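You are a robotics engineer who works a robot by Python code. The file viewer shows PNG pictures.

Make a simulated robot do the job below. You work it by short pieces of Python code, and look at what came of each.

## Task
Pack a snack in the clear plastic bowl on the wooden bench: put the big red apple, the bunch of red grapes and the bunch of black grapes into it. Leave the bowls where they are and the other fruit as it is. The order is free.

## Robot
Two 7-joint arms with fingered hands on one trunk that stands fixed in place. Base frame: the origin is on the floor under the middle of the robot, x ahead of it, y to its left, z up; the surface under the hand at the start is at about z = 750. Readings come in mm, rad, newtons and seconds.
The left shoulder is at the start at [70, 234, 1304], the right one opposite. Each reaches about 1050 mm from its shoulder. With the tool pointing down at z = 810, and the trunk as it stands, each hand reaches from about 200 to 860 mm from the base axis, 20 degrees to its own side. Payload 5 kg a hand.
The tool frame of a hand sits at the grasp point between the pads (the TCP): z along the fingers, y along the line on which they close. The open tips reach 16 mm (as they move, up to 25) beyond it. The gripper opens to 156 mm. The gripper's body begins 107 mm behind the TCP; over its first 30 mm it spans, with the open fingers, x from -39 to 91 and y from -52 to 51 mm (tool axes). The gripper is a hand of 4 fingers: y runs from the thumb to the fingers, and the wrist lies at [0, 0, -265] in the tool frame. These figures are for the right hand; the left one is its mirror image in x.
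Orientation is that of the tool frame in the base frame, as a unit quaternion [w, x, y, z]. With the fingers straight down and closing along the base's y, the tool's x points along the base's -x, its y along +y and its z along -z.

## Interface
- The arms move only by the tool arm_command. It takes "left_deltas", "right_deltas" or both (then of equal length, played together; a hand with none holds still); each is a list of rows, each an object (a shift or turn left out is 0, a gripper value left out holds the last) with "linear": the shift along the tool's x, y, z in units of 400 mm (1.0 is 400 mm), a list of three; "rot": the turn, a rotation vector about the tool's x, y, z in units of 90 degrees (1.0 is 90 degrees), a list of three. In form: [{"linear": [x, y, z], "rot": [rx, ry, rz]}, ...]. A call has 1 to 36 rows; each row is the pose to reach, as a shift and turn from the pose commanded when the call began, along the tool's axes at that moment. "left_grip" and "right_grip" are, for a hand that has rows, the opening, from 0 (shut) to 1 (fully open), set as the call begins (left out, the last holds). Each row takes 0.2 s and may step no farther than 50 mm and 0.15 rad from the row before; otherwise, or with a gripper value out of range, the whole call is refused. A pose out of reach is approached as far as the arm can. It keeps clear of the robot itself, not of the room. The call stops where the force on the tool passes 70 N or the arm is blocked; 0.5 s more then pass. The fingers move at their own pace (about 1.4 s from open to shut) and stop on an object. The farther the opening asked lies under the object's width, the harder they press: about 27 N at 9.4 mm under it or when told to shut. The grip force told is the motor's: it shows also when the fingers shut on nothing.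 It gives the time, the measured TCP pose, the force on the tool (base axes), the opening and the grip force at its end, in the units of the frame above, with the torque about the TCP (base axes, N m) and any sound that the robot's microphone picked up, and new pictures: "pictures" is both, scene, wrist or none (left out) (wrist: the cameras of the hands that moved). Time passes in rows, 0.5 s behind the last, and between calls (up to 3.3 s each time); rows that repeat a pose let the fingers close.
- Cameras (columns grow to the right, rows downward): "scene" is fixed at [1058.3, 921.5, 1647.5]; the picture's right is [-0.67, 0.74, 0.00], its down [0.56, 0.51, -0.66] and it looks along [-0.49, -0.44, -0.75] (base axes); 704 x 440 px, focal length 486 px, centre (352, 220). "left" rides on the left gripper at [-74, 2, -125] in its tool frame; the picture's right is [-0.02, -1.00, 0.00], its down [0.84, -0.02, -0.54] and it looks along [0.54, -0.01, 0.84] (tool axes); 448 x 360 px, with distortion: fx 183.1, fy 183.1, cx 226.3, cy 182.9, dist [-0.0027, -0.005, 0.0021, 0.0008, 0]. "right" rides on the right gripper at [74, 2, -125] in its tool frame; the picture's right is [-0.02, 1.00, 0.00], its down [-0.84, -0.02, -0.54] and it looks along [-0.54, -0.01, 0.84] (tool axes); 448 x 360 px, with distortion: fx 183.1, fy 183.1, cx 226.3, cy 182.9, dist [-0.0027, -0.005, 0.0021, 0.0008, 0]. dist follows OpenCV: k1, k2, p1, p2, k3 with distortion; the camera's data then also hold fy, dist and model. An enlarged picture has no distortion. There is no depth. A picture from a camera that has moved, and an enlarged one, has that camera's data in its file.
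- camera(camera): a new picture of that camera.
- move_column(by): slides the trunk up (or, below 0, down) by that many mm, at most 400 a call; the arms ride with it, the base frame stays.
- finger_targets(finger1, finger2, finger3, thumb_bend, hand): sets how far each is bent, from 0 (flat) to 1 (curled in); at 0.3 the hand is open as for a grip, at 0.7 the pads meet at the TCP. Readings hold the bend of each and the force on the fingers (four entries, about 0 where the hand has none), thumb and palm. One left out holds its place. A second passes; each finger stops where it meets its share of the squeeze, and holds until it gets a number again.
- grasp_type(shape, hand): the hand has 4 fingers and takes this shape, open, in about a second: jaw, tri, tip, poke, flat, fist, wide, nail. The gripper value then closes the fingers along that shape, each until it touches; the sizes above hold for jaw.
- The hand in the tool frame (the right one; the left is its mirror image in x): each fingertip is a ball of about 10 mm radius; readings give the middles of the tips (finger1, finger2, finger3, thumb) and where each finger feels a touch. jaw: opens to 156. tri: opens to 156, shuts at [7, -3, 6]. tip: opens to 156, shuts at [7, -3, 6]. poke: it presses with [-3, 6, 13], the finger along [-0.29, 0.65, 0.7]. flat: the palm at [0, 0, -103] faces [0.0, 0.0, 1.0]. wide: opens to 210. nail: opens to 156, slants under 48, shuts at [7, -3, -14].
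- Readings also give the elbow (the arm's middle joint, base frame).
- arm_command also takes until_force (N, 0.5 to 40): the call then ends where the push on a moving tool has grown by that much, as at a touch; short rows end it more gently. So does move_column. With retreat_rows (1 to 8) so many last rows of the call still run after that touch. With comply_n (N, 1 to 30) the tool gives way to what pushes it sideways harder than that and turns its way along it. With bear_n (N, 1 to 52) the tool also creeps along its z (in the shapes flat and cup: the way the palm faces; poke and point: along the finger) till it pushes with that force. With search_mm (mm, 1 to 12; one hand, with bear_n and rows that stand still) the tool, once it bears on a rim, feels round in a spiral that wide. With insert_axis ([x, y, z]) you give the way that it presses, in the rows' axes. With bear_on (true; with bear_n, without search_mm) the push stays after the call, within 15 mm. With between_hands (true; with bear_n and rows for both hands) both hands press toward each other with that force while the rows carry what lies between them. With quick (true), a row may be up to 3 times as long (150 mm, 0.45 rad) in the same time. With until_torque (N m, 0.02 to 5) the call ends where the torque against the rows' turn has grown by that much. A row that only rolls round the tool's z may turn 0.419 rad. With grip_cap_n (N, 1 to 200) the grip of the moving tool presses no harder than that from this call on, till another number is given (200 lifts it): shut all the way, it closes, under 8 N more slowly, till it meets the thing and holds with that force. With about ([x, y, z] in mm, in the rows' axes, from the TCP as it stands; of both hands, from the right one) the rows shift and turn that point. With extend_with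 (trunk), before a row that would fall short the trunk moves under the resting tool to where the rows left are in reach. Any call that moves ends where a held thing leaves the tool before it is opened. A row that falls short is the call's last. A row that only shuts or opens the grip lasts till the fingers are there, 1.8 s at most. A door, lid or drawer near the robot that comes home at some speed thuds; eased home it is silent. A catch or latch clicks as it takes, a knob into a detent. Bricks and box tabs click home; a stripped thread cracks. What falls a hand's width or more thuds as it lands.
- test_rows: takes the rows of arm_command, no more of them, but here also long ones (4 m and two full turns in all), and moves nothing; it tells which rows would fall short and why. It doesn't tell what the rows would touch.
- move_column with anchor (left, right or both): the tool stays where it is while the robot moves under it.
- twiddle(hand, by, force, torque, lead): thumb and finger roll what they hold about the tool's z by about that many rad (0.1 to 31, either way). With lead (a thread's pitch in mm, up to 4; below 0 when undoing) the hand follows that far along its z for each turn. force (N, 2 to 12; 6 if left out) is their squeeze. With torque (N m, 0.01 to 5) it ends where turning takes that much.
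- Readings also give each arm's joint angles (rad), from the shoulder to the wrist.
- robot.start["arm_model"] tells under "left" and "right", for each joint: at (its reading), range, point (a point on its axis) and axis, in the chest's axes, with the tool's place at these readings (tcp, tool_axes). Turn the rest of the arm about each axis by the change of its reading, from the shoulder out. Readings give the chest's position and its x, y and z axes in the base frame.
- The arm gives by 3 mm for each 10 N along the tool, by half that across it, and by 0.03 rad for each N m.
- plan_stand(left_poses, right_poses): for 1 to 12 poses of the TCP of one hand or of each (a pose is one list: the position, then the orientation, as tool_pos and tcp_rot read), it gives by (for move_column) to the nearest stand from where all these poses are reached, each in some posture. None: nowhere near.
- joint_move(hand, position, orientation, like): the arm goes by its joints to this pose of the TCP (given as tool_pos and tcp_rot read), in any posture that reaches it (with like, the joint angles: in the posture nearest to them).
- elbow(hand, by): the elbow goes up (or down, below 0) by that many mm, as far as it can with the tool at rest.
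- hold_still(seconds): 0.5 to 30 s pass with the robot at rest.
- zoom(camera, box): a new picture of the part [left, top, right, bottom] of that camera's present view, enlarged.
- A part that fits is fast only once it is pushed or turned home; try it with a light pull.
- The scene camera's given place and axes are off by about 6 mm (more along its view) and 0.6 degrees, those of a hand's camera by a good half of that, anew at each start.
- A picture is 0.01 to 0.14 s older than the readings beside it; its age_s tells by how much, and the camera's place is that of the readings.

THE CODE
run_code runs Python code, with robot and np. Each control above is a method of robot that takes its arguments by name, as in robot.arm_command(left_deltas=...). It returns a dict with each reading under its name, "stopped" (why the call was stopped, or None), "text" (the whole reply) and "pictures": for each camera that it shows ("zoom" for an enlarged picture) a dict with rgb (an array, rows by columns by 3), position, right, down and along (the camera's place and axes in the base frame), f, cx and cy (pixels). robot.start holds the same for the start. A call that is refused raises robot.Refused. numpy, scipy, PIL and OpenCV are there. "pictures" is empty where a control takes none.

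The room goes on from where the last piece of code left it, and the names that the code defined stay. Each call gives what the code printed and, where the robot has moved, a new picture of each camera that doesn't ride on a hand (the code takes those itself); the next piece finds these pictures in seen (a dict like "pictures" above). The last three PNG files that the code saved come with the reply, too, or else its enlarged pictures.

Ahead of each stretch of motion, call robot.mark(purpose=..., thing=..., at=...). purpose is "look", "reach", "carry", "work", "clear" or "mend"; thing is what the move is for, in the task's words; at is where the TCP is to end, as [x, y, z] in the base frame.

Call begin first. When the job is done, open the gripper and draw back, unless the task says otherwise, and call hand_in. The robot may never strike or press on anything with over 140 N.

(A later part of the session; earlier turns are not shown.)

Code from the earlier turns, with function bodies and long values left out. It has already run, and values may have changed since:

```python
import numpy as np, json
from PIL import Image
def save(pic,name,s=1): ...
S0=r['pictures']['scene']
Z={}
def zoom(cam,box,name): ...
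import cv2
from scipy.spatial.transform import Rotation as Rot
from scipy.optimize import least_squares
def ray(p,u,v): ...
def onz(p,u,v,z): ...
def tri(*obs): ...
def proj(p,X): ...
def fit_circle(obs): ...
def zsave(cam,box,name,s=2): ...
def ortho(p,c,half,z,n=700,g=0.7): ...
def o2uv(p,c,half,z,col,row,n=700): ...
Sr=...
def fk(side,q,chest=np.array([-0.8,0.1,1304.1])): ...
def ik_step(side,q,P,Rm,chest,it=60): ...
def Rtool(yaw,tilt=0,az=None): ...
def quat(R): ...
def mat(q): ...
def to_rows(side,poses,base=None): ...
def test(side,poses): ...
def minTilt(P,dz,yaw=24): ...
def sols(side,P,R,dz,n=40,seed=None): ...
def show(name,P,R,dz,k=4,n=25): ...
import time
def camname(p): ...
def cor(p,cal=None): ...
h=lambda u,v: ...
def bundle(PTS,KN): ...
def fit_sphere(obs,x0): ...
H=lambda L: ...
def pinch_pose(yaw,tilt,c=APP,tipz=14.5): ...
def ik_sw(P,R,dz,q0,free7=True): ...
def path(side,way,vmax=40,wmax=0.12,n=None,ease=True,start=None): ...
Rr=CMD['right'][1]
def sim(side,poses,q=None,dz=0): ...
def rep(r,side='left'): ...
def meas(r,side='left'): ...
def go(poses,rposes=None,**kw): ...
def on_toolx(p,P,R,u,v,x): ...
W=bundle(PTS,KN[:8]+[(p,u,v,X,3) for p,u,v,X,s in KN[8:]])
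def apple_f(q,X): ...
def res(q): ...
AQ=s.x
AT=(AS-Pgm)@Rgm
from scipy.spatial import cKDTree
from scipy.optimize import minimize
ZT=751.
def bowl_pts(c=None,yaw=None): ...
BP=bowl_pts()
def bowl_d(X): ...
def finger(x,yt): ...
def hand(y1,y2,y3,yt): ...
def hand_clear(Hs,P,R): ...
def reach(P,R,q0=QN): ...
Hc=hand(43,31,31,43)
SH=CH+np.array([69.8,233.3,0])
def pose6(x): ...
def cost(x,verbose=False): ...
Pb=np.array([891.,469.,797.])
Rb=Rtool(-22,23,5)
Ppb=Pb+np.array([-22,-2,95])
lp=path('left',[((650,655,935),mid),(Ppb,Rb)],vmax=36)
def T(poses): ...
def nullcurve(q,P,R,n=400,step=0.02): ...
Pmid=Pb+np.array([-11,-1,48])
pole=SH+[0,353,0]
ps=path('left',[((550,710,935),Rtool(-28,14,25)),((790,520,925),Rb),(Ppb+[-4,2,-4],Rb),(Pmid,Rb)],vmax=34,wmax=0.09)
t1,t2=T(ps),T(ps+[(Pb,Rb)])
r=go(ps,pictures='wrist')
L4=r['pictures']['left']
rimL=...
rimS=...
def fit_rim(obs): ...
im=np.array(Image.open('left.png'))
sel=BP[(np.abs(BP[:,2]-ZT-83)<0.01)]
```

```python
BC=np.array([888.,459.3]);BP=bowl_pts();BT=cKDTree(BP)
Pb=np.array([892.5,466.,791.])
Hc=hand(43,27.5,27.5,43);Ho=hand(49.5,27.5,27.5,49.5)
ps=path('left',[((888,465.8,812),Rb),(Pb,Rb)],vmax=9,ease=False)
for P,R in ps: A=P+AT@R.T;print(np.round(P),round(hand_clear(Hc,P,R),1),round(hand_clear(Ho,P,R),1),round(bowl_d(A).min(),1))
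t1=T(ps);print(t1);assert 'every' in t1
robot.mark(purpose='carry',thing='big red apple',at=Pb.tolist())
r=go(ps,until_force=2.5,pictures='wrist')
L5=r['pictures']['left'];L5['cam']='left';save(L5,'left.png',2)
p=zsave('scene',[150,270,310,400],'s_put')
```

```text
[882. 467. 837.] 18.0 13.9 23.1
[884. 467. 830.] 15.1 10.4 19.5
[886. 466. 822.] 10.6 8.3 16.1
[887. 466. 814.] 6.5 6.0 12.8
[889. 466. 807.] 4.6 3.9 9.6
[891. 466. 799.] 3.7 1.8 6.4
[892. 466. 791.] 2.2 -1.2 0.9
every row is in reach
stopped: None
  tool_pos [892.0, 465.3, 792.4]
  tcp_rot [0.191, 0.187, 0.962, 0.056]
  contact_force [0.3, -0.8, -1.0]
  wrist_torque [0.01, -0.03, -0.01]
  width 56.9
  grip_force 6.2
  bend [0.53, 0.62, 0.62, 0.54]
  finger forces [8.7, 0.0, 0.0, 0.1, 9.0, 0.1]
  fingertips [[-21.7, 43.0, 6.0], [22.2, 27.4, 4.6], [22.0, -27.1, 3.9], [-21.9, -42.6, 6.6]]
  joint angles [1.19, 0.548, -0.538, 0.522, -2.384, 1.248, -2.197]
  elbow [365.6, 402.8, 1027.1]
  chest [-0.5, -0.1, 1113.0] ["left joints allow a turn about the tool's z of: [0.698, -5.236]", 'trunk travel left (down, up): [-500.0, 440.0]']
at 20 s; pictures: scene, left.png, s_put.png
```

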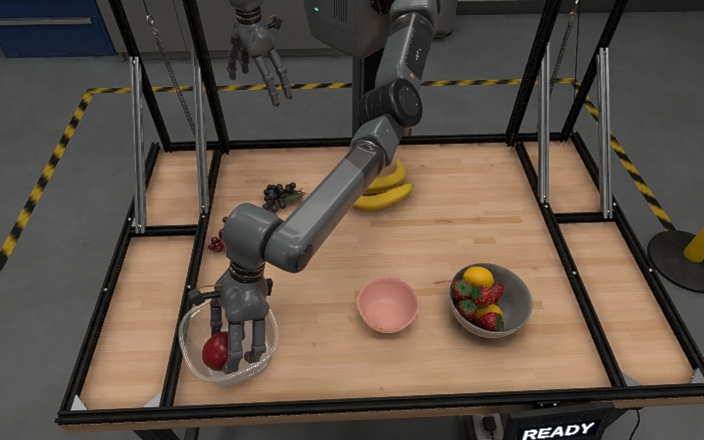

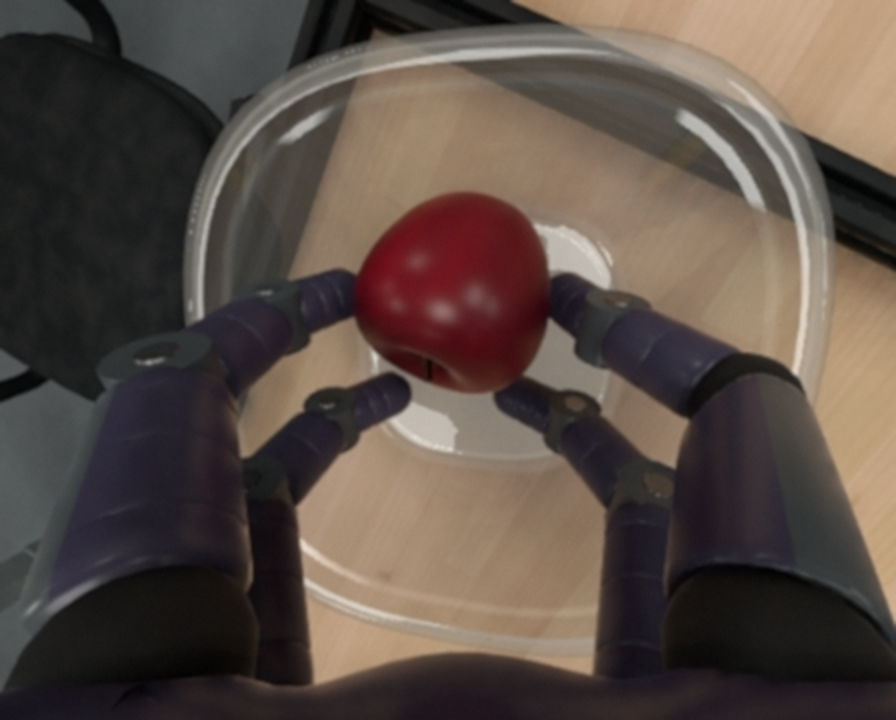

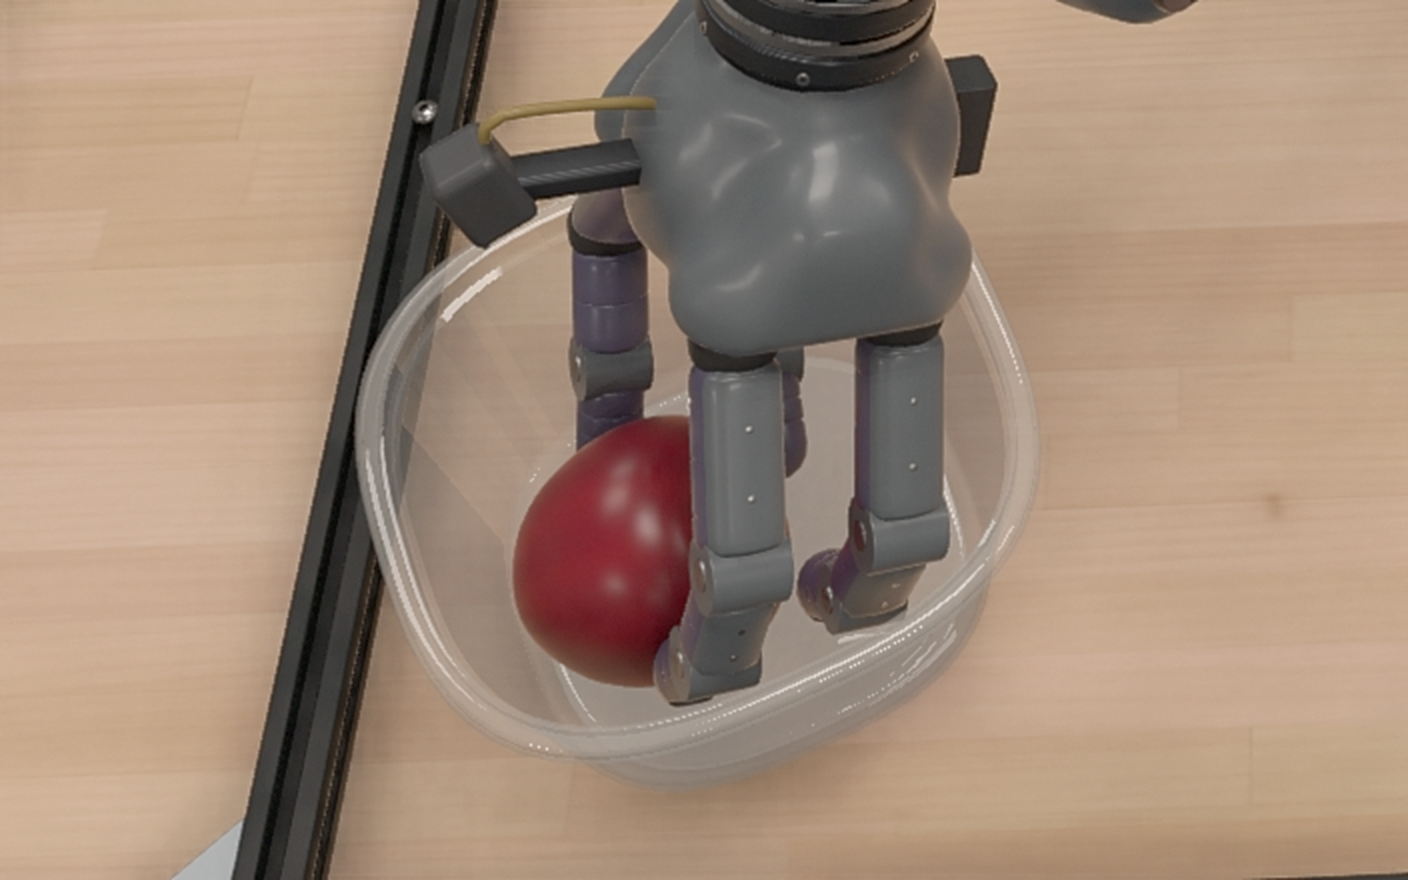

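```python
robot.mark(purpose='clear',thing='big red apple',at=Pb.tolist())
r=robot.finger_targets(hand='left',finger1=0.495,thumb_bend=0.495);rep(r);print(r.get('left_touch'))
L5=robot.camera(camera='left')['pictures']['left'];L5['cam']='left';save(L5,'left.png',2)
p=zsave('scene',[150,270,310,400],'s_put')
```

```text
stopped: None
  tool_pos [891.3, 466.2, 795.1]
  tcp_rot [0.192, 0.185, 0.963, 0.051]
  contact_force [-1.3, 0.7, 3.4]
  wrist_torque [-0.29, 0.12, -0.06]
  width 85.2
  grip_force 3.9
  bend [0.5, 0.62, 0.62, 0.48]
  finger forces [3.0, 0.0, 1.4, 0.0, 3.0, 0.0]
  fingertips [[-22.1, 47.5, 7.3], [21.5, 27.0, 5.1], [22.1, -27.1, 4.4], [-22.1, -51.9, 6.3]]
  joint angles [1.196, 0.548, -0.532, 0.515, -2.379, 1.251, -2.204]
  elbow [367.6, 400.8, 1028.6]
  chest [-0.9, -0.1, 1113.0] ['trunk travel left (down, up): [-500.0, 440.0]']
[[-21.7, 72.5, -12.4], None, [28.0, -69.5, -53.0], [-21.0, -77.6, -49.2]]
at 22 s; pictures: scene, left.png, s_put.png
```

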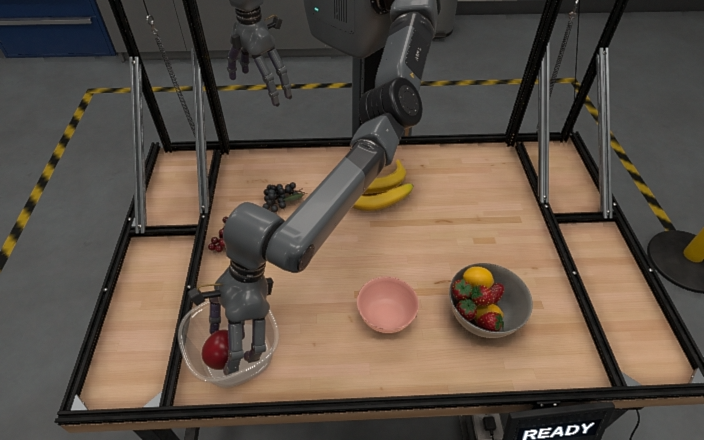

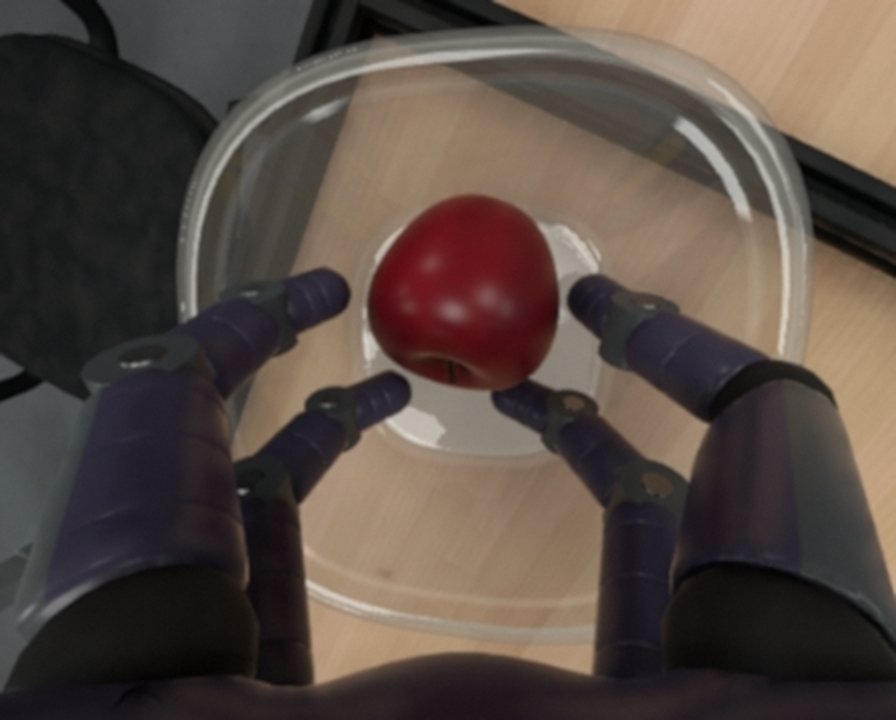

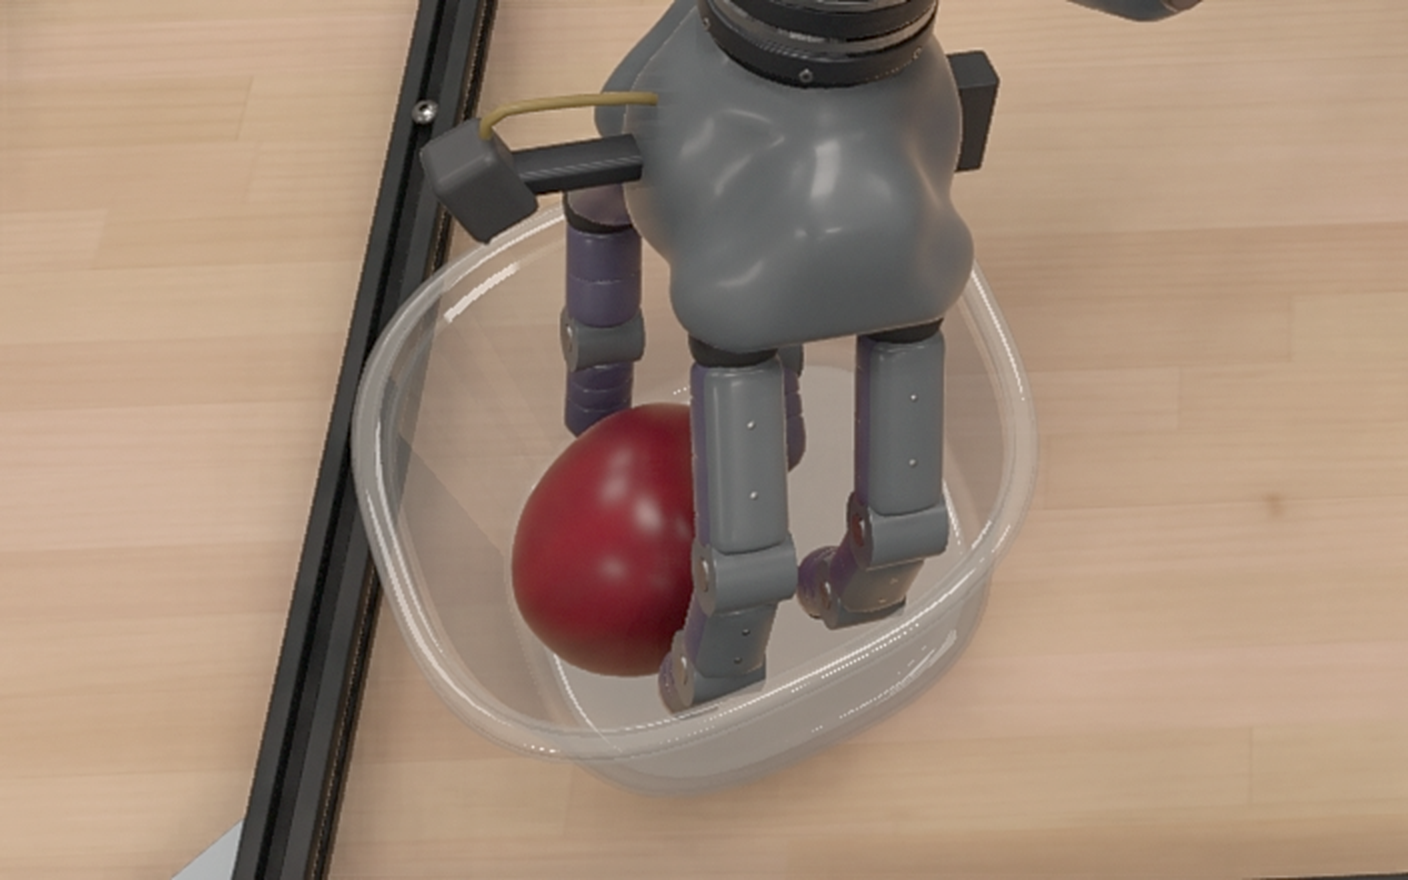

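```python
robot.mark(purpose='clear',thing='big red apple',at=Pb.tolist())
r=robot.finger_targets(hand='left',finger1=0.53,thumb_bend=0.51);rep(r);print(r.get('left_touch'))
L5=robot.camera(camera='left')['pictures']['left'];L5['cam']='left';save(L5,'left.png',2)
p=zsave('scene',[150,270,310,400],'s_put')
```

```text
stopped: None
  tool_pos [892.9, 466.1, 791.4]
  tcp_rot [0.191, 0.187, 0.962, 0.056]
  contact_force [0.1, -0.3, 0.8]
  wrist_torque [0.01, 0.01, 0.01]
  width 74.8
  grip_force 0.0
  bend [0.53, 0.62, 0.62, 0.52]
  finger forces [0.1, 0.0, 0.0, 0.0, 0.3, 0.1]
  fingertips [[-21.7, 44.1, 6.0], [21.5, 27.0, 5.1], [22.2, -27.2, 4.6], [-20.8, -47.1, 6.9]]
  joint angles [1.192, 0.546, -0.538, 0.52, -2.384, 1.246, -2.199]
  elbow [369.1, 400.4, 1025.4]
  chest [-0.5, -0.1, 1113.0] ['trunk travel left (down, up): [-500.0, 440.0]']
None
at 23 s; pictures: scene, left.png, s_put.png
```

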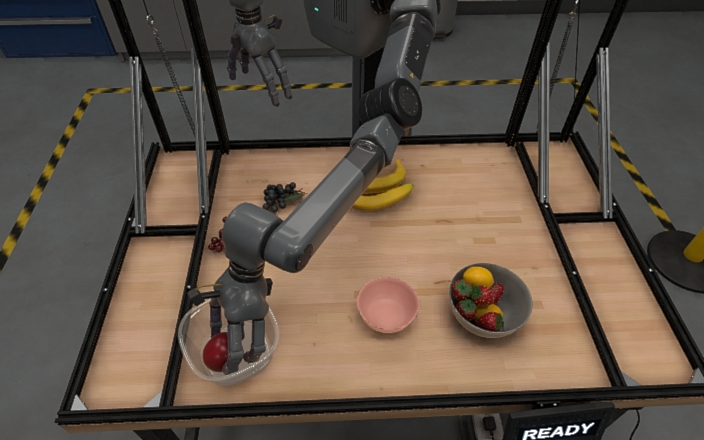

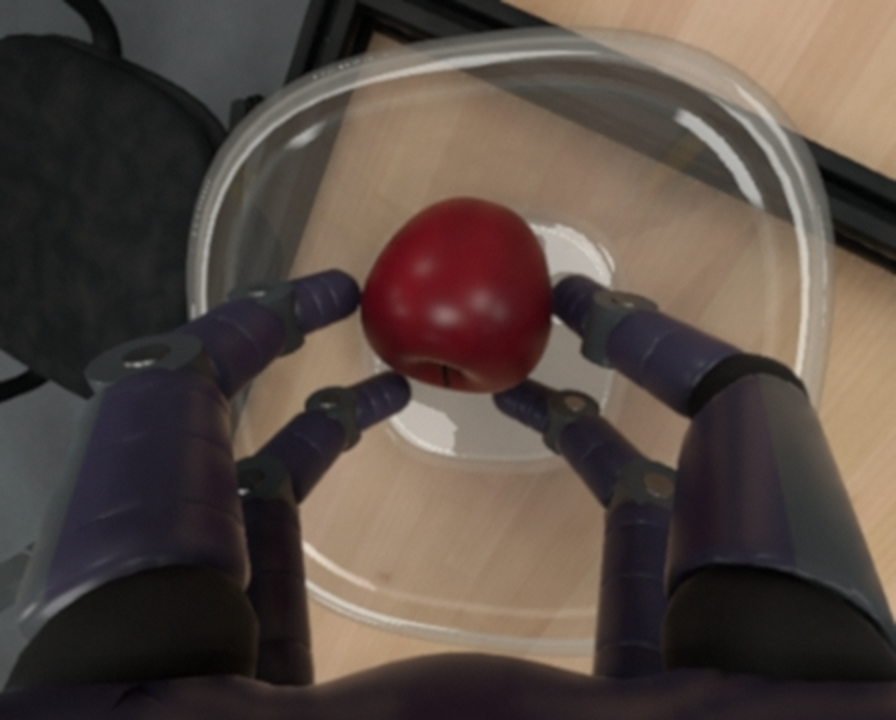

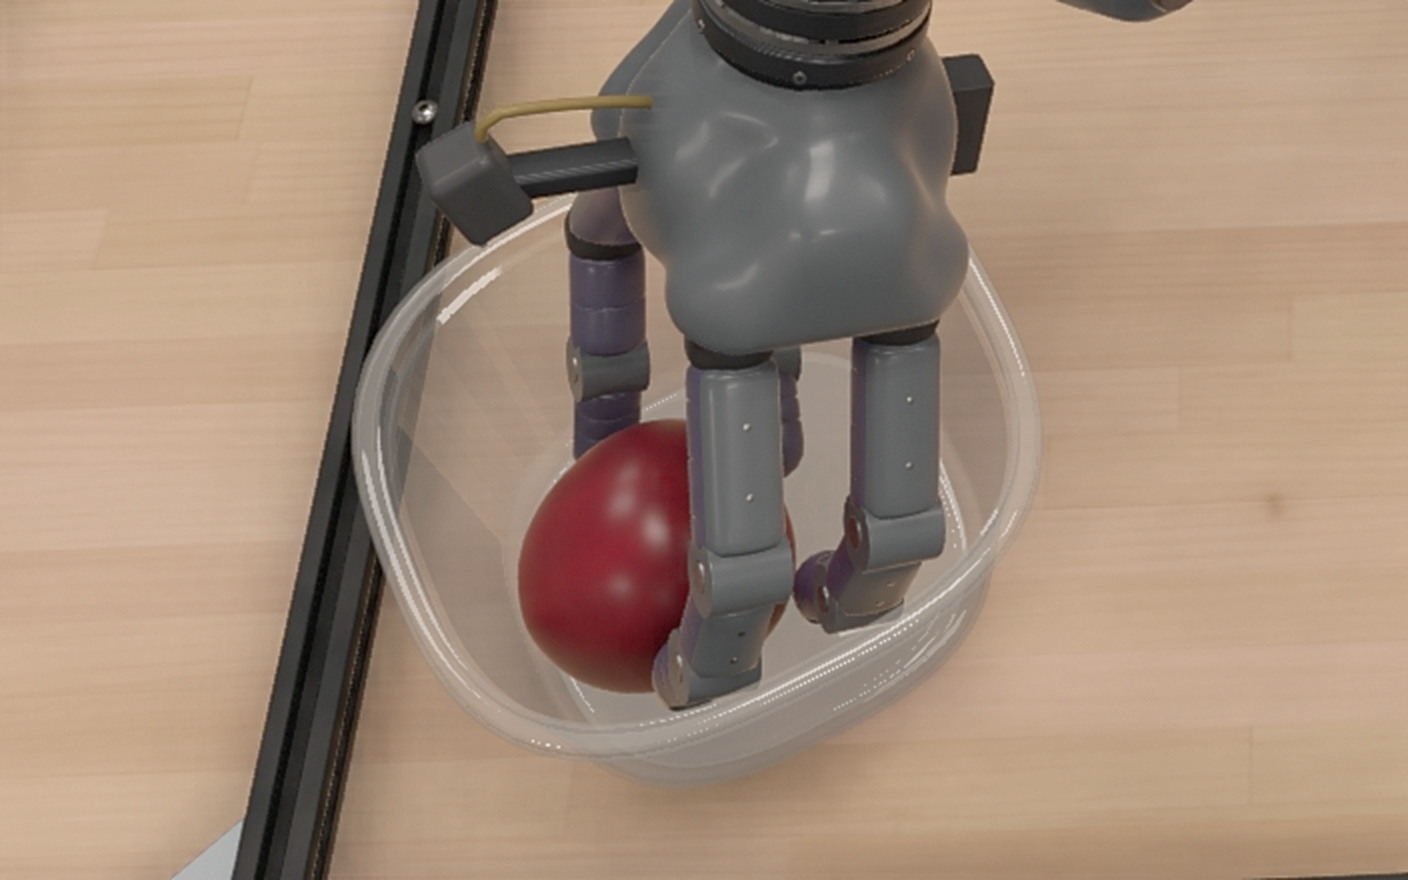

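```python
from scipy.spatial import ConvexHull
RED=np.array([W[k] for k in W if k.startswith('r') and k[1:].isdigit() and k not in('r17','r14')])
ex=[(4,3),(13,10),(14,17),(16,16)]
def rtri(i,j): return tri((cor(Z['s_red']),*o2uv(Z['s_red'],(705,215),90,770,*Sr[i])),(cor(Z['r_red']),*o2uv(Z['r_red'],(705,215),90,770,*Rr[j])))
for i,j in ex: print(i,j,rtri(i,j))
RED=np.vstack([RED,[686,189,759],[729,235,760],[685,228,759],[712,201,760],[700,212,760],[735,218,760],[708,238,760]])
BLK=np.array([W[k] for k in W if k.startswith('g')]);BLK=np.vstack([BLK,[513,232,760],[515,218,760],[568,210,760],[540,215,760],[535,195,768]])
print(RED.mean(0),BLK.mean(0))
b1=W['bolt'];b2=onz(cor(S0),188.3,287,b1[2]);rd=(b2-b1)[:2];rd/=np.linalg.norm(rd);rn=np.array([-rd[1],rd[0]]);print(b1,b2,rd,rn)
def rail_d(X):
    a=np.abs((X[:,:2]-b1[:2])@rn)-11;b=X[:,2]-772
    return np.hypot(np.maximum(a,0),np.maximum(b,0))+np.minimum(np.maximum(a,b),0)
def close_on(B,rad,P,R,start=75):
    out=[]
    for x,s in ((-22,1),(22,1),(22,-1),(-22,-1)):
        Bt=(B-P)@R
        for yt in np.arange(start,9,-0.5):
            F=finger(x,s*yt)[7:17].copy();F[-1,3]=8.5
            if (np.linalg.norm(F[:,None,:3]-Bt[None],axis=2)-F[:,3:4]-rad).min()<0:break
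        out.append(yt)
    return np.array(out)
for yaw in (10,0,-10,-20,-30,-40):
    R=Rtool(yaw)
    for cx in (700,708,716):
        P=np.array([cx,220,772.]);c=close_on(RED,9,P,R)
        P2=P+R[:,1]*(max(c[0],c[1])-max(c[2],c[3]))/2;c=close_on(RED,9,P2,R);w=c.max()+6
        Hs=hand(w,w,w,w);print(yaw,np.round(P2),c,'open',w,'rail',round((rail_d(P2+Hs[:,:3]@R.T)-Hs[:,3]).min(),1),'com',np.round((RED.mean(0)-P2)@R))
for yaw in (20,10,0,-10,-20,-30):
    R=Rtool(yaw)
    for cx in (538,546,554):
        P=np.array([cx,208,772.]);c=close_on(BLK,9.5,P,R)
        P2=P+R[:,1]*(max(c[0],c[1])-max(c[2],c[3]))/2;c=close_on(BLK,9.5,P2,R);print('black',yaw,np.round(P2),c,'com',np.round((BLK.mean(0)-P2)@R))
```

```text
Traceback (most recent call last):
  File "code34", line 6, in <module>
    for i,j in ex: print(i,j,rtri(i,j))
                             ~~~~^^^^^
  File "code34", line 5, in rtri
    def rtri(i,j): return tri((cor(Z['s_red']),*o2uv(Z['s_red'],(705,215),90,770,*Sr[i])),(cor(Z['r_red']),*o2uv(Z['r_red'],(705,215),90,770,*Rr[j])))
                                                                                                                                              ~~^^^
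IndexError: index 3 is out of bounds for axis 0 with size 3
at 23 s; pictures: none, as the robot has not moved
```

```python
RED=np.vstack([RED,[686,189,759],[729,235,760],[685,228,759],[712,201,760],[700,212,760],[735,218,760],[708,238,760]])
BLK=np.array([W[k] for k in W if k.startswith('g')]);BLK=np.vstack([BLK,[513,232,760],[515,218,760],[568,210,760],[540,215,760],[535,195,768]])
print(RED.mean(0),BLK.mean(0))
b1=W['bolt'];b2=onz(cor(S0),188.3,287,b1[2]);rd=(b2-b1)[:2];rd/=np.linalg.norm(rd);rn=np.array([-rd[1],rd[0]]);print(b1,b2,rd,rn)
def rail_d(X):
    a=np.abs((X[:,:2]-b1[:2])@rn)-11;b=X[:,2]-772
    return np.hypot(np.maximum(a,0),np.maximum(b,0))+np.minimum(np.maximum(a,b),0)
def close_on(B,rad,P,R,start=75):
    out=[]
    for x,s in ((-22,1),(22,1),(22,-1),(-22,-1)):
        Bt=(B-P)@R
        for yt in np.arange(start,9,-0.5):
            F=finger(x,s*yt)[7:17].copy();F[-1,3]=8.5
            if (np.linalg.norm(F[:,None,:3]-Bt[None],axis=2)-F[:,3:4]-rad).min()<0:break
        out.append(yt)
    return np.array(out)
for yaw in (10,0,-10,-20,-30,-40):
    R=Rtool(yaw)
    for cx in (700,708,716):
        P=np.array([cx,220,772.]);c=close_on(RED,9,P,R)
        P2=P+R[:,1]*(max(c[0],c[1])-max(c[2],c[3]))/2;c=close_on(RED,9,P2,R);w=c.max()+6
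        Hs=hand(w,w,w,w);print(yaw,np.round(P2),c,'open',w,'rail',round((rail_d(P2+Hs[:,:3]@R.T)-Hs[:,3]).min(),1),'com',np.round((RED.mean(0)-P2)@R))
for yaw in (20,10,0,-10,-20,-30):
    R=Rtool(yaw)
    for cx in (538,546,554):
        P=np.array([cx,208,772.]);c=close_on(BLK,9.5,P,R)
        P2=P+R[:,1]*(max(c[0],c[1])-max(c[2],c[3]))/2;c=close_on(BLK,9.5,P2,R);print('black',yaw,np.round(P2),c,'com',np.round((BLK.mean(0)-P2)@R))
```

```text
[710.09 218.46 767.27] [546.52 208.49 767.92]
[721.44 131.96 769.59] [864.35 274.11 769.59] [0.71 0.71] [-0.71  0.71]
10 [700. 219. 772.] [30.  43.  42.5 29. ] open 49.0 rail -0.8 com [-10.  -2.   5.]
10 [707. 223. 772.] [24.5 45.5 45.5 25.5] open 51.5 rail -4.9 com [-2. -5.  5.]
10 [715. 225. 772.] [23.  45.5 45.5 32.5] open 51.5 rail -8.7 com [ 6. -5.  5.]
0 [700. 220. 772.] [30.5 44.5 44.5 31.5] open 50.5 rail 1.8 com [-10.  -1.   5.]
0 [708. 219. 772.] [32.  46.5 46.  17. ] open 52.5 rail -5.2 com [-2. -1.  5.]
0 [716. 219. 772.] [30.  44.  44.5 19.5] open 50.5 rail -9.2 com [ 6. -0.  5.]
-10 [700. 220. 772.] [35. 42. 42. 32.] open 48.0 rail 8.3 com [-10.  -0.   5.]
-10 [707. 215. 772.] [39.  45.  44.5 20.5] open 51.0 rail -1.7 com [-2.  4.  5.]
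-10 [714. 211. 772.] [42.  41.5 42.5  9.5] open 48.5 rail -8.3 com [6. 7. 5.]
-20 [700. 221. 772.] [39.5 37.5 39.5 35. ] open 45.5 rail 13.2 com [-10.   1.   5.]
-20 [706. 216. 772.] [43.  37.5 43.  23.5] open 49.0 rail 6.2 com [-2.  4.  5.]
-20 [713. 211. 772.] [45.5 38.  45.   9.5] open 51.5 rail -2.7 com [5. 6. 5.]
-30 [702. 223. 772.] [43.  30.  42.5 43.5] open 49.5 rail 19.3 com [-10.   1.   5.]
-30 [707. 219. 772.] [44.5 27.  44.5 29. ] open 50.5 rail 13.7 com [-3.  1.  5.]
-30 [713. 215. 772.] [47.5 32.  48.  17.5] open 54.0 rail 7.2 com [4. 1. 5.]
-40 [703. 224. 772.] [47.5 21.5 43.  47.5] open 53.5 rail 27.4 com [-9.  0.  5.]
-40 [709. 222. 772.] [49.5 24.5 49.5 44.5] open 55.5 rail 22.3 com [-3. -2.  5.]
-40 [714. 217. 772.] [51.  28.  50.5 27.5] open 57.0 rail 17.2 com [ 4. -1.  5.]
black 20 [538. 209. 772.] [31.5 46.  36.5 46. ] com [-8. -3.  4.]
black 20 [544. 212. 772.] [33. 46. 46. 44.] com [-1. -4.  4.]
black 20 [553. 212. 772.] [36.  47.5 47.5 29. ] com [ 7. -1.  4.]
black 10 [538. 210. 772.] [37.5 43.  41.  43.5] com [-8. -3.  4.]
black 10 [545. 211. 772.] [38.5 42.  40.5 42. ] com [-1. -3.  4.]
black 10 [554. 207. 772.] [41.5 41.5 41.5 29. ] com [7. 3. 4.]
black 0 [538. 209. 772.] [44.5 40.  41.  44. ] com [-9. -0.  4.]
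black 0 [546. 209. 772.] [43. 36. 43. 37.] com [-1. -1.  4.]
black 0 [554. 207. 772.] [39. 23. 39. 31.] com [7. 1. 4.]
black -10 [538. 210. 772.] [46.5 33.  41.5 46.5] com [-8. -0.  4.]
black -10 [546. 207. 772.] [44.  27.5 44.  38.5] com [-0.  2.  4.]
black -10 [554. 207. 772.] [45.  21.  45.5 30.5] com [7. 0. 4.]
black -20 [539. 211. 772.] [45.5 25.  37.  45.5] com [-8.  1.  4.]
black -20 [547. 210. 772.] [47.5 13.5 47.5 45. ] com [-0. -2.  4.]
black -20 [553. 206. 772.] [49.5 20.  49.  35.5] com [ 7. -0.  4.]
black -30 [543. 216. 772.] [48.5 11.  48.  48.5] com [-7. -5.  4.]
black -30 [549. 213. 772.] [48.5  9.5 47.5 48.5] com [-0. -5.  4.]
black -30 [553. 206. 772.] [50. 39. 50. 41.] com [ 7. -2.  4.]
at 23 s; pictures: none, as the robot has not moved
```

```python
Hn=hand(44,27,27,47)
ps=path('left',[(Pb-35*Rb[:,2],Rb),((862,455,872),Rb)],vmax=20)
for P,R in ps: print(np.round(P),round(hand_clear(Hn,P,R),1))
t1=T(ps);print(t1);assert 'every' in t1
robot.mark(purpose='clear',thing='big red apple',at=ps[-1][0].tolist())
r=go(ps,pictures='wrist')
L6=r['pictures']['left'];L6['cam']='left';save(L6,'left6.png',2)
Pr1=np.array([701,221,772.]);Rr1=Rtool(-20)
ps=path('left',[((815,390,893),Rtool(-21.5,17,5)),((725,250,880),Rtool(-20,3,5)),(Pr1+[0,0,75],Rr1)],vmax=38)
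Hs=hand(52,52,52,52)
print([round(np.abs(bowl_d(P+Hs[:,:3]@R.T)).min()-12) for P,R in ps])
t1=T(ps+[(Pr1,Rr1)]);print(len(ps),t1)
if 'every' in t1 and not r['stopped']:
    robot.mark(purpose='reach',thing='bunch of red grapes',at=Pr1.tolist())
    r=go(ps,left_grip=0.54,pictures='wrist')
    L7=r['pictures']['left'];L7['cam']='left';save(L7,'left.png',2)
    p=zsave('scene',[170,283,290,393],'s_clear3')
```

```text
[890. 466. 796.] 2.1
[885. 466. 809.] 1.8
[879. 465. 824.] 7.8
[873. 463. 839.] 11.2
[868. 460. 854.] 12.0
[864. 457. 866.] 19.2
[862. 455. 872.] 23.6
every row is in reach
stopped: None
  tool_pos [862.3, 456.5, 872.7]
  tcp_rot [0.191, 0.187, 0.962, 0.057]
  contact_force [-0.1, -0.2, 0.2]
  wrist_torque [0.01, -0.04, -0.01]
  width 73.7
  grip_force 0.1
  bend [0.53, 0.62, 0.62, 0.51]
  finger forces [0.0, 0.0, 0.0, 0.0, 0.0, 0.1]
  fingertips [[-21.6, 42.9, 6.3], [21.5, 27.0, 5.1], [22.2, -27.2, 4.6], [-21.7, -45.5, 5.2]]
  joint angles [1.147, 0.658, -0.513, 0.827, -2.363, 1.447, -2.086]
  elbow [342.6, 434.5, 1024.1]
  chest [-0.6, -0.1, 1112.8] ["left joints allow a turn about the tool's z of: [0.873, -5.236]", 'trunk travel left (down, up): [-500.0, 440.0]']
[9, 27, 44, 41, 51, 68, 94, 119, 130, 136]
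10 every row is in reach
stopped: None
  tool_pos [701.9, 220.4, 848.0]
  tcp_rot [0.001, 0.172, 0.985, 0.002]
  contact_force [0.4, -0.5, 0.1]
  wrist_torque [-0.03, 0.02, -0.02]
  width 83.9
  grip_force 0.1
  bend [0.49, 0.48, 0.49, 0.49]
  finger forces [0.1, 0.1, 0.0, 0.0, 0.1, 0.1]
  fingertips [[-22.7, 51.2, 6.0], [21.4, 51.7, 7.7], [21.4, -51.7, 5.8], [-21.9, -52.3, 6.1]]
  joint angles [1.127, 0.649, -0.848, 1.283, -2.056, 1.862, -1.489]
  elbow [345.3, 426.7, 1006.8]
  chest [0.3, -0.4, 1112.6] ["left joints allow a turn about the tool's z of: [1.571, -4.538]", 'trunk travel left (down, up): [-500.0, 440.0]']
at 28 s; pictures: scene, left6.png, left.png, s_clear3.png
```

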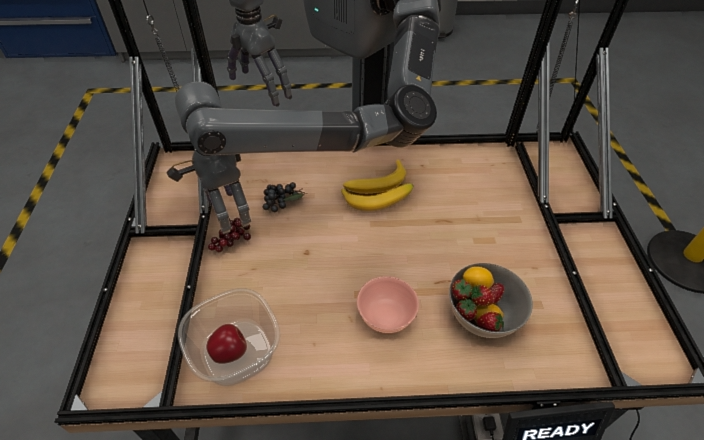

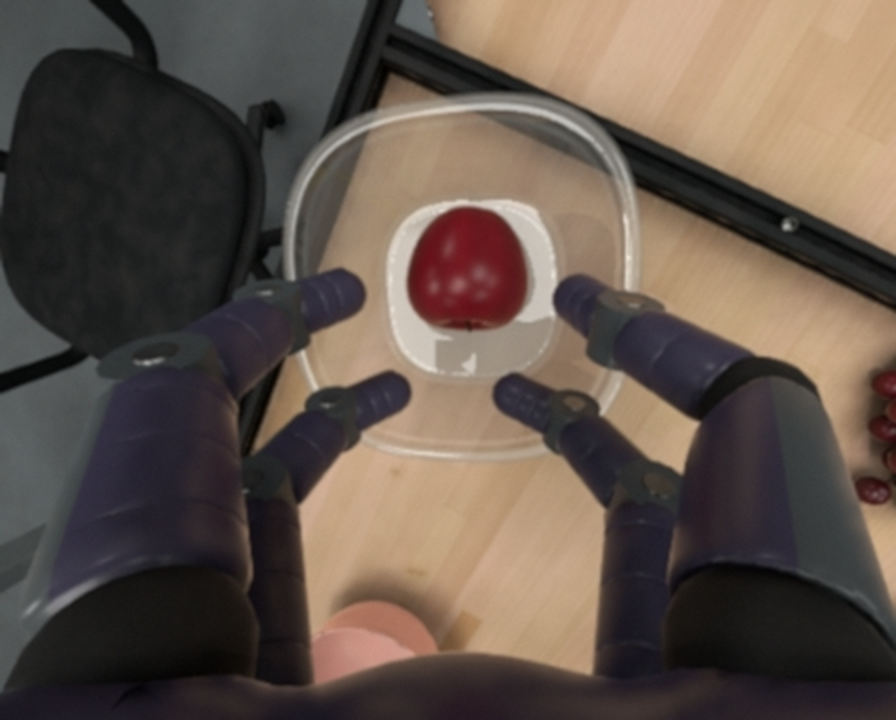

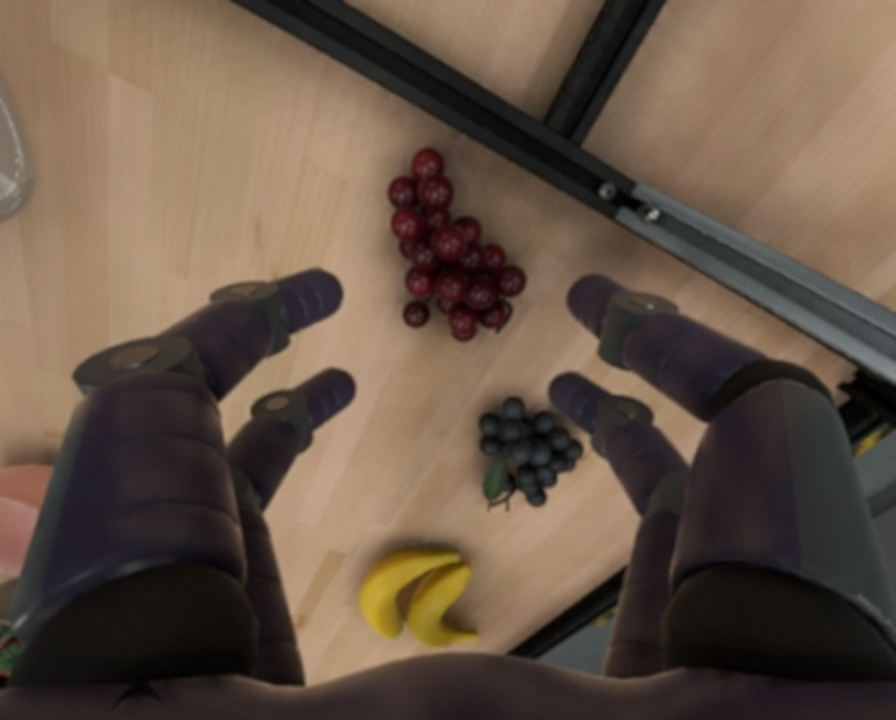

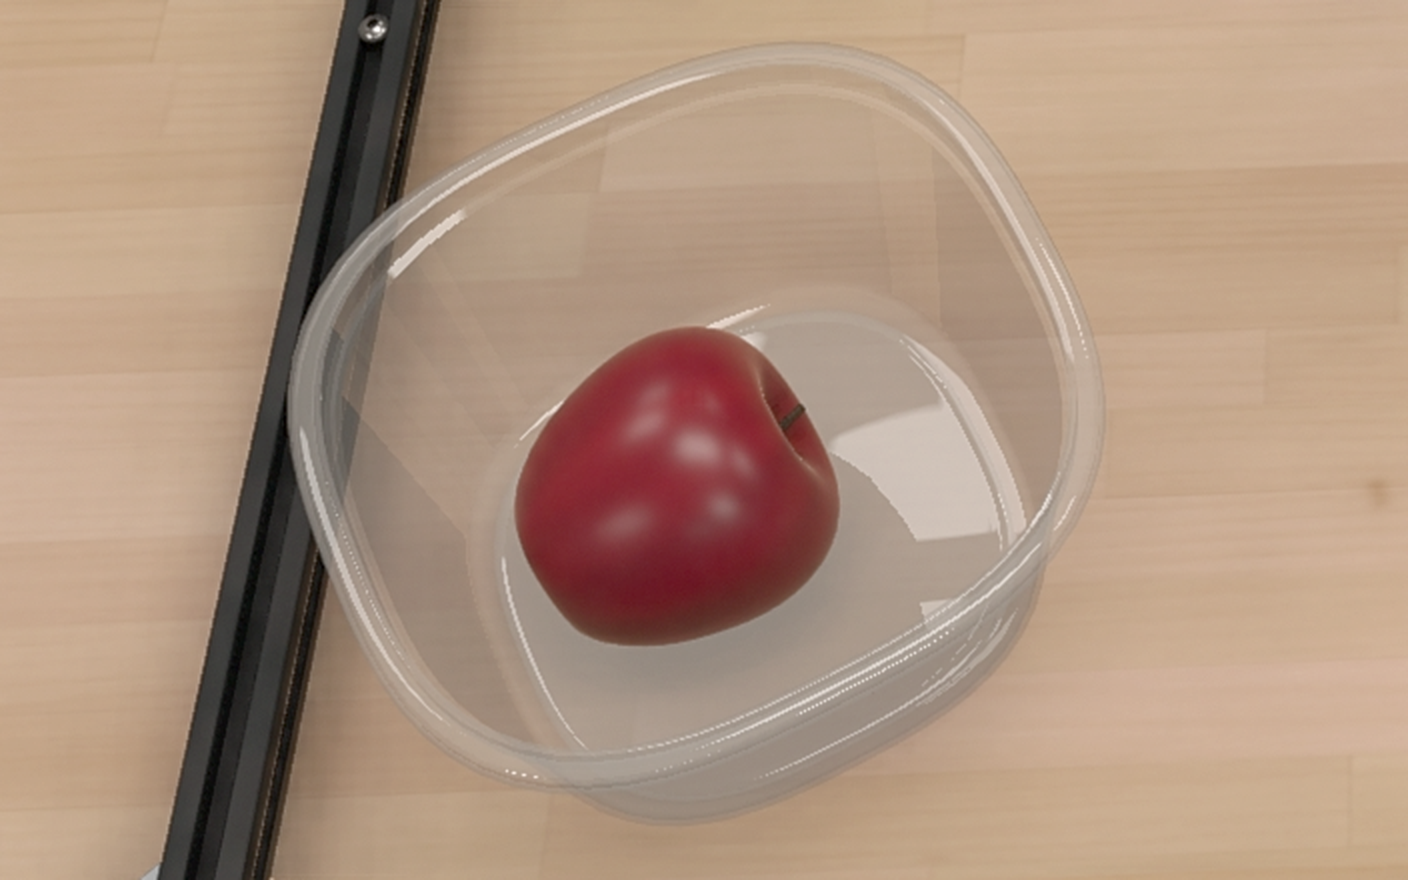

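```python
rimS2=H([(288,400),(305,310),(370,225),(480,148),(620,85),(740,48),(810,42),(900,62),(985,125),(1055,245),(1102,390),(1096,470),(1055,550),(550,790),(470,777),(400,728),(335,605),(298,490)])
rimL2=H([(283,250),(290,200),(320,148),(370,113),(440,97),(510,91),(560,98),(605,128),(630,180),(640,250),(610,405),(540,452),(470,461),(400,454),(365,440),(300,365)])
RQ,e=fit_rim([(cor(L6),rimL2),(cor(Z['s_clear3']),rimS2)]);print(RQ,e.std())
a_s=H([(515,500),(535,440),(580,375),(640,335),(700,327),(750,345),(830,460),(839,520),(815,575),(760,615),(680,642),(620,644),(570,622),(535,575)])
a_l=H([(408,280),(415,245),(440,214),(470,206),(500,214),(520,245),(528,285),(520,315),(495,329),(440,327),(418,312)])
obs=[(cor(Z['s_clear3']),a_s),(cor(L6),a_l)]
print(fit_sphere(obs,[905,460,790,37]))
def apple_g(x,X):
    c=x[:3];az,el=np.radians(x[3:5]);ax=np.array([np.cos(el)*np.cos(az),np.cos(el)*np.sin(az),np.sin(el)]);q=AQ;D=X-c;z=D@ax;rr=np.linalg.norm(D-z[...,None]*ax,axis=-1)
    return ((np.abs(rr/(q[5]*(1+q[7]*np.clip(z/q[6],-1.2,1.2))))**q[8]+np.abs(z/q[6])**q[8])**(1/q[8])-1)*q[5]
def res(x):
    out=[]
    for p,pts in obs:
        for u,v in pts:
            o,d=ray(p,u,v);t=(x[:3]-o)@d+np.linspace(-25,25,101);out.append(apple_g(x,o+t[:,None]*d).min())
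    return out
s=least_squares(res,[908,458,787,165,15]);AX=s.x;print(AX,np.std(s.fun))
p=zsave('left',[165,60,290,180],'l_red');p['cam']='left';im=np.array(Image.open('l_red.png'));pc=cor(p)
for X in RED:
    uv=proj(pc,X)*2;cv2.circle(im,(int(uv[0]),int(uv[1])),int(2*9*pc['f']/((X-pc['position'])@pc['along'])),(0,255,0),1)
Image.fromarray(im).save('l_red_m.png')
```

```text
[886.15 456.06 829.9  -17.47  88.3    2.78] 1.171474686528254
(array([895.41, 448.98, 785.83,  37.11]), array([-0.4, -2.1, -1.3,  0.7,  1.5,  0.6, -0.2,  2.5,  2.2, -1. , -2. , -0.4,  0.3, -0.7, -0.8, -0.5,  2.1,  2.5,  2.4, -1.9, -1.1,  1.7, -1.7,
       -2.4, -0. ]))
[898.75 447.75 785.04 154.3   24.56] 1.3242612824741744
at 28 s; pictures: l_red.png, l_red_m.png
```

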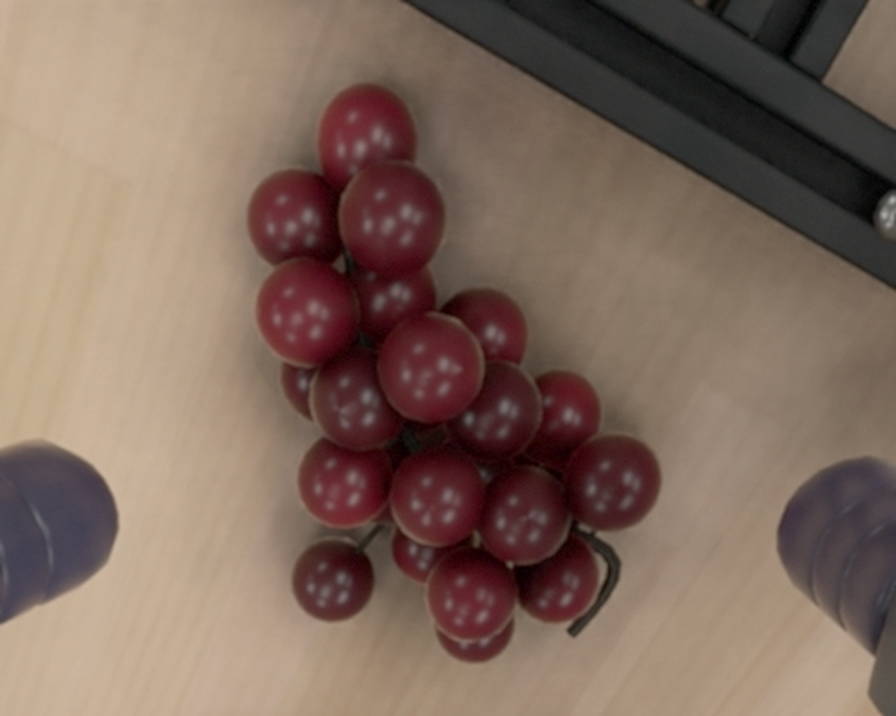

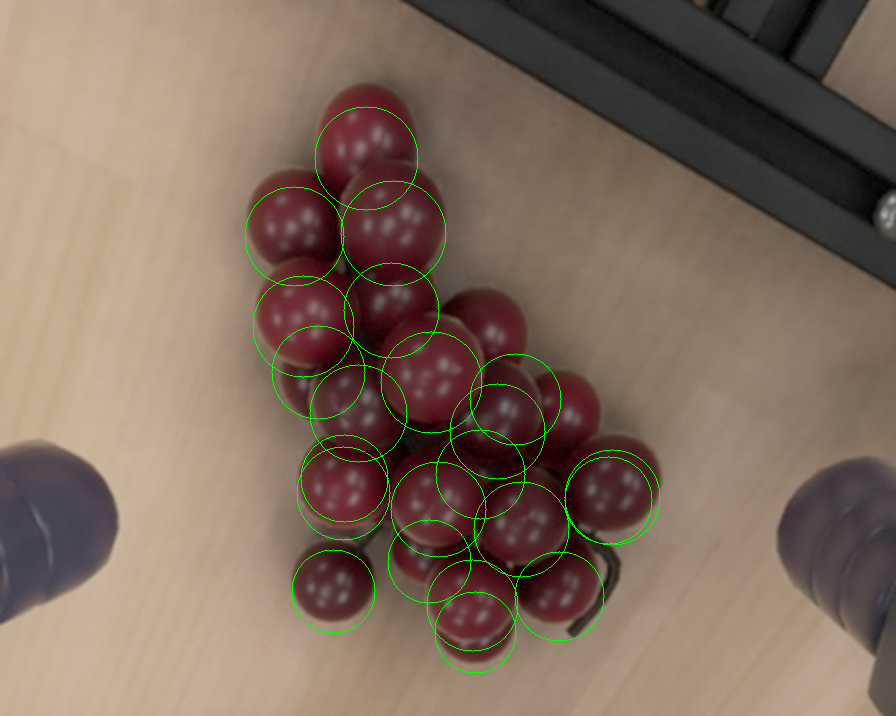

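```python
pl=cor(Z['l_red'])
RED=np.vstack([np.delete(RED,[len(RED)-4],0)+[1.5,-0.5,0],onz(pl,*h(485,332),760),onz(pl,*h(557,413),760)]);print(RED[-2:],RED.mean(0))
BC=np.array([886.3,457.]);BYAW=-18.;BP=bowl_pts();BT=cKDTree(BP)
# fast gridded distance field of the bowl
from scipy.ndimage import map_coordinates
def make_grid():
    global G,G0
    G0=np.r_[BC-130,ZT-10];g=np.stack(np.meshgrid(np.arange(66)*4.,np.arange(66)*4.,np.arange(50)*4.,indexing='ij'),-1)+G0
    G=bowl_d(g.reshape(-1,3)).reshape(66,66,50)
make_grid()
def bd(X): return map_coordinates(G,((X-G0)/4).T,order=1,mode='nearest')
AC=np.array([896.5,449.,786.]);AR=38.
Pr1=np.array([703,220.5,772.]);c=close_on(RED,9,Pr1,Rr1);print(c)
def place_opt(Bt,rad,c,obst,yaws,n=6,margin=3.0,openby=7,seed=0):
    Hc_=hand(*c);Ho_=hand(*(np.maximum(c,c.mean())+openby));com=Bt.mean(0);outs=[];rg=np.random.default_rng(seed)
    def cost(x,v=False):
        P=x[:3];R=Rot.from_rotvec(np.radians([x[4],x[5],0])).as_matrix()@Rtool(x[3])
        B=P+Bt@R.T;Hh=np.vstack([Hc_,Ho_]);X=P+Hh[:,:3]@R.T
        c1=(bd(X)-Hh[:,3]).min();c2=(bd(B)-rad).min()
        c3=(np.linalg.norm(X[:,None]-obst[None,:,:3],axis=2)-Hh[:,3:4]-obst[:,3]).min();c4=(np.linalg.norm(B[:,None]-obst[None,:,:3],axis=2)-rad-obst[:,3]).min()
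        wd=np.linalg.norm(P-265*R[:,2]-SH);C=P+R@com;tl=np.degrees(np.arccos(-R[2,2]))
        if v: print(np.round(x,1),'tilt',round(tl),'com',np.round(C),'h',round(C[2]-ZT),'low',round(B[:,2].min()-rad-ZT),'clr',np.round([c1,c2,c3,c4],1),'wd',round(wd))
        return C[2]-ZT+6*(max(0,margin-c1)+max(0,1-c2)+max(0,1-c3)+max(0,-c4))+2*max(0,wd-755)+max(0,tl-35)+0.5*max(0,np.linalg.norm(C[:2]-BC)-50)
    for y0 in yaws:
        best=None
        for k in range(n):
            x0=np.r_[BC+rg.normal(size=2)*15,830,y0+rg.normal()*8,8+rg.normal()*8,-20+rg.normal()*6]
            for rep_ in range(2):
                s=minimize(cost,x0,method='Nelder-Mead',options=dict(maxfev=500,initial_simplex=np.vstack([x0,x0+np.diag([8,8,-10,12,8,8])])));x0=s.x
            if best is None or s.fun<best.fun:best=s
        cost(best.x,True);outs.append(best.x)
    return outs
Bt=(RED-Pr1)@Rr1
t0=time.time()
print('apple as it lies');o1=place_opt(Bt,9,c,np.array([[*AC,AR]]),(-90,-60,-30,0,30,60,90,120,150),n=4)
far=np.array([np.cos(np.radians(-18)),np.sin(np.radians(-18)),0])
print('apple at far wall');o2=place_opt(Bt,9,c,np.array([[*(np.r_[BC,786]+30*far),AR]]),(-90,-60,-30,0,30,60,90,120,150),n=4);print(time.time()-t0)
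```

```text
[[725.87 202.89 760.  ]
 [706.99 194.28 760.  ]] [711.93 217.03 766.95]
[39.  37.  40.5 37. ]
apple as it lies
[ 880.5  446.3  840.7 -106.7   17.9  -15.3] tilt 24 com [879. 439. 833.] h 82 low 50 clr [ 3.   3.3 11.2  0. ] wd 754
[ 881.2  442.9  840.9 -103.9   21.8  -14.8] tilt 26 com [881. 436. 832.] h 81 low 47 clr [ 3.   2.3 11.7  0. ] wd 755
[867.5 461.7 835.6 -14.2  -6.8 -19.8] tilt 21 com [878. 459. 834.] h 83 low 51 clr [ 3.  17.5 13.5  0. ] wd 755
[868.2 453.1 839.4   7.9   0.5 -16.7] tilt 17 com [879. 454. 837.] h 86 low 57 clr [ 3.4 22.  13.5  1.2] wd 755
[881.4 458.7 840.2 198.4  -0.4 -27.3] tilt 27 com [876. 456. 832.] h 81 low 46 clr [ 3.  18.3 11.2  0. ] wd 728
[880.7 450.6 840.9  75.5  -2.8 -20.4] tilt 21 com [885. 460. 837.] h 86 low 60 clr [ 3.  17.5 15.4 -0. ] wd 755
[872.2 463.1 835.8 155.7 -10.3 -27.1] tilt 29 com [867. 466. 827.] h 76 low 36 clr [ 3.   1.1 15.3  0. ] wd 737
[873.1 462.3 836.5 155.  -12.2 -32.3] tilt 35 com [869. 465. 827.] h 76 low 33 clr [ 3.   5.3 14.3  0. ] wd 723
[871.2 461.9 835.6 162.8  -8.8 -27.1] tilt 28 com [866. 464. 827.] h 76 low 37 clr [ 3.   1.3 15.1  0. ] wd 733
apple at far wall
[ 887.4  441.7  836.  -133.8   14.9  -30.5] tilt 34 com [885. 437. 827.] h 76 low 38 clr [ 3.   1.  14.3  0. ] wd 702
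[ 890.4  439.7  837.  -122.    21.7  -27.5] tilt 35 com [889. 435. 828.] h 77 low 38 clr [ 3.6  1.  12.   0. ] wd 713
[875.8 461.8 828.8 -22.4  -8.6 -25.8] tilt 27 com [886. 458. 829.] h 78 low 41 clr [ 3.  24.8 14.4  0. ] wd 743
[868.  472.7 830.6  -9.1   9.4 -22.8] tilt 25 com [879. 471. 829.] h 78 low 44 clr [ 3.  14.1  1.4  0. ] wd 725
[874.1 460.8 830.  -12.6  -9.5 -22.7] tilt 25 com [885. 458. 829.] h 78 low 44 clr [ 3.  24.2 14.7  0. ] wd 754
[883.1 441.4 836.6  77.2  -3.7 -20.8] tilt 21 com [887. 450. 832.] h 81 low 56 clr [ 3.  18.1 10.8  0.2] wd 755
[876.5 459.5 829.7 158.7 -13.7 -32.2] tilt 35 com [872. 461. 820.] h 69 low 26 clr [ 3.   8.5 16.8  0. ] wd 729
[877.1 461.4 829.7 168.5  -5.8 -34.5] tilt 35 com [872. 463. 820.] h 69 low 26 clr [ 3.  10.6 13.3  0. ] wd 708
[876.7 461.  829.7 165.7  -8.1 -34.1] tilt 35 com [872. 463. 820.] h 69 low 26 clr [ 3.   9.6 15.  -0. ] wd 713
26.98670744895935
at 28 s; pictures: none, as the robot has not moved
```

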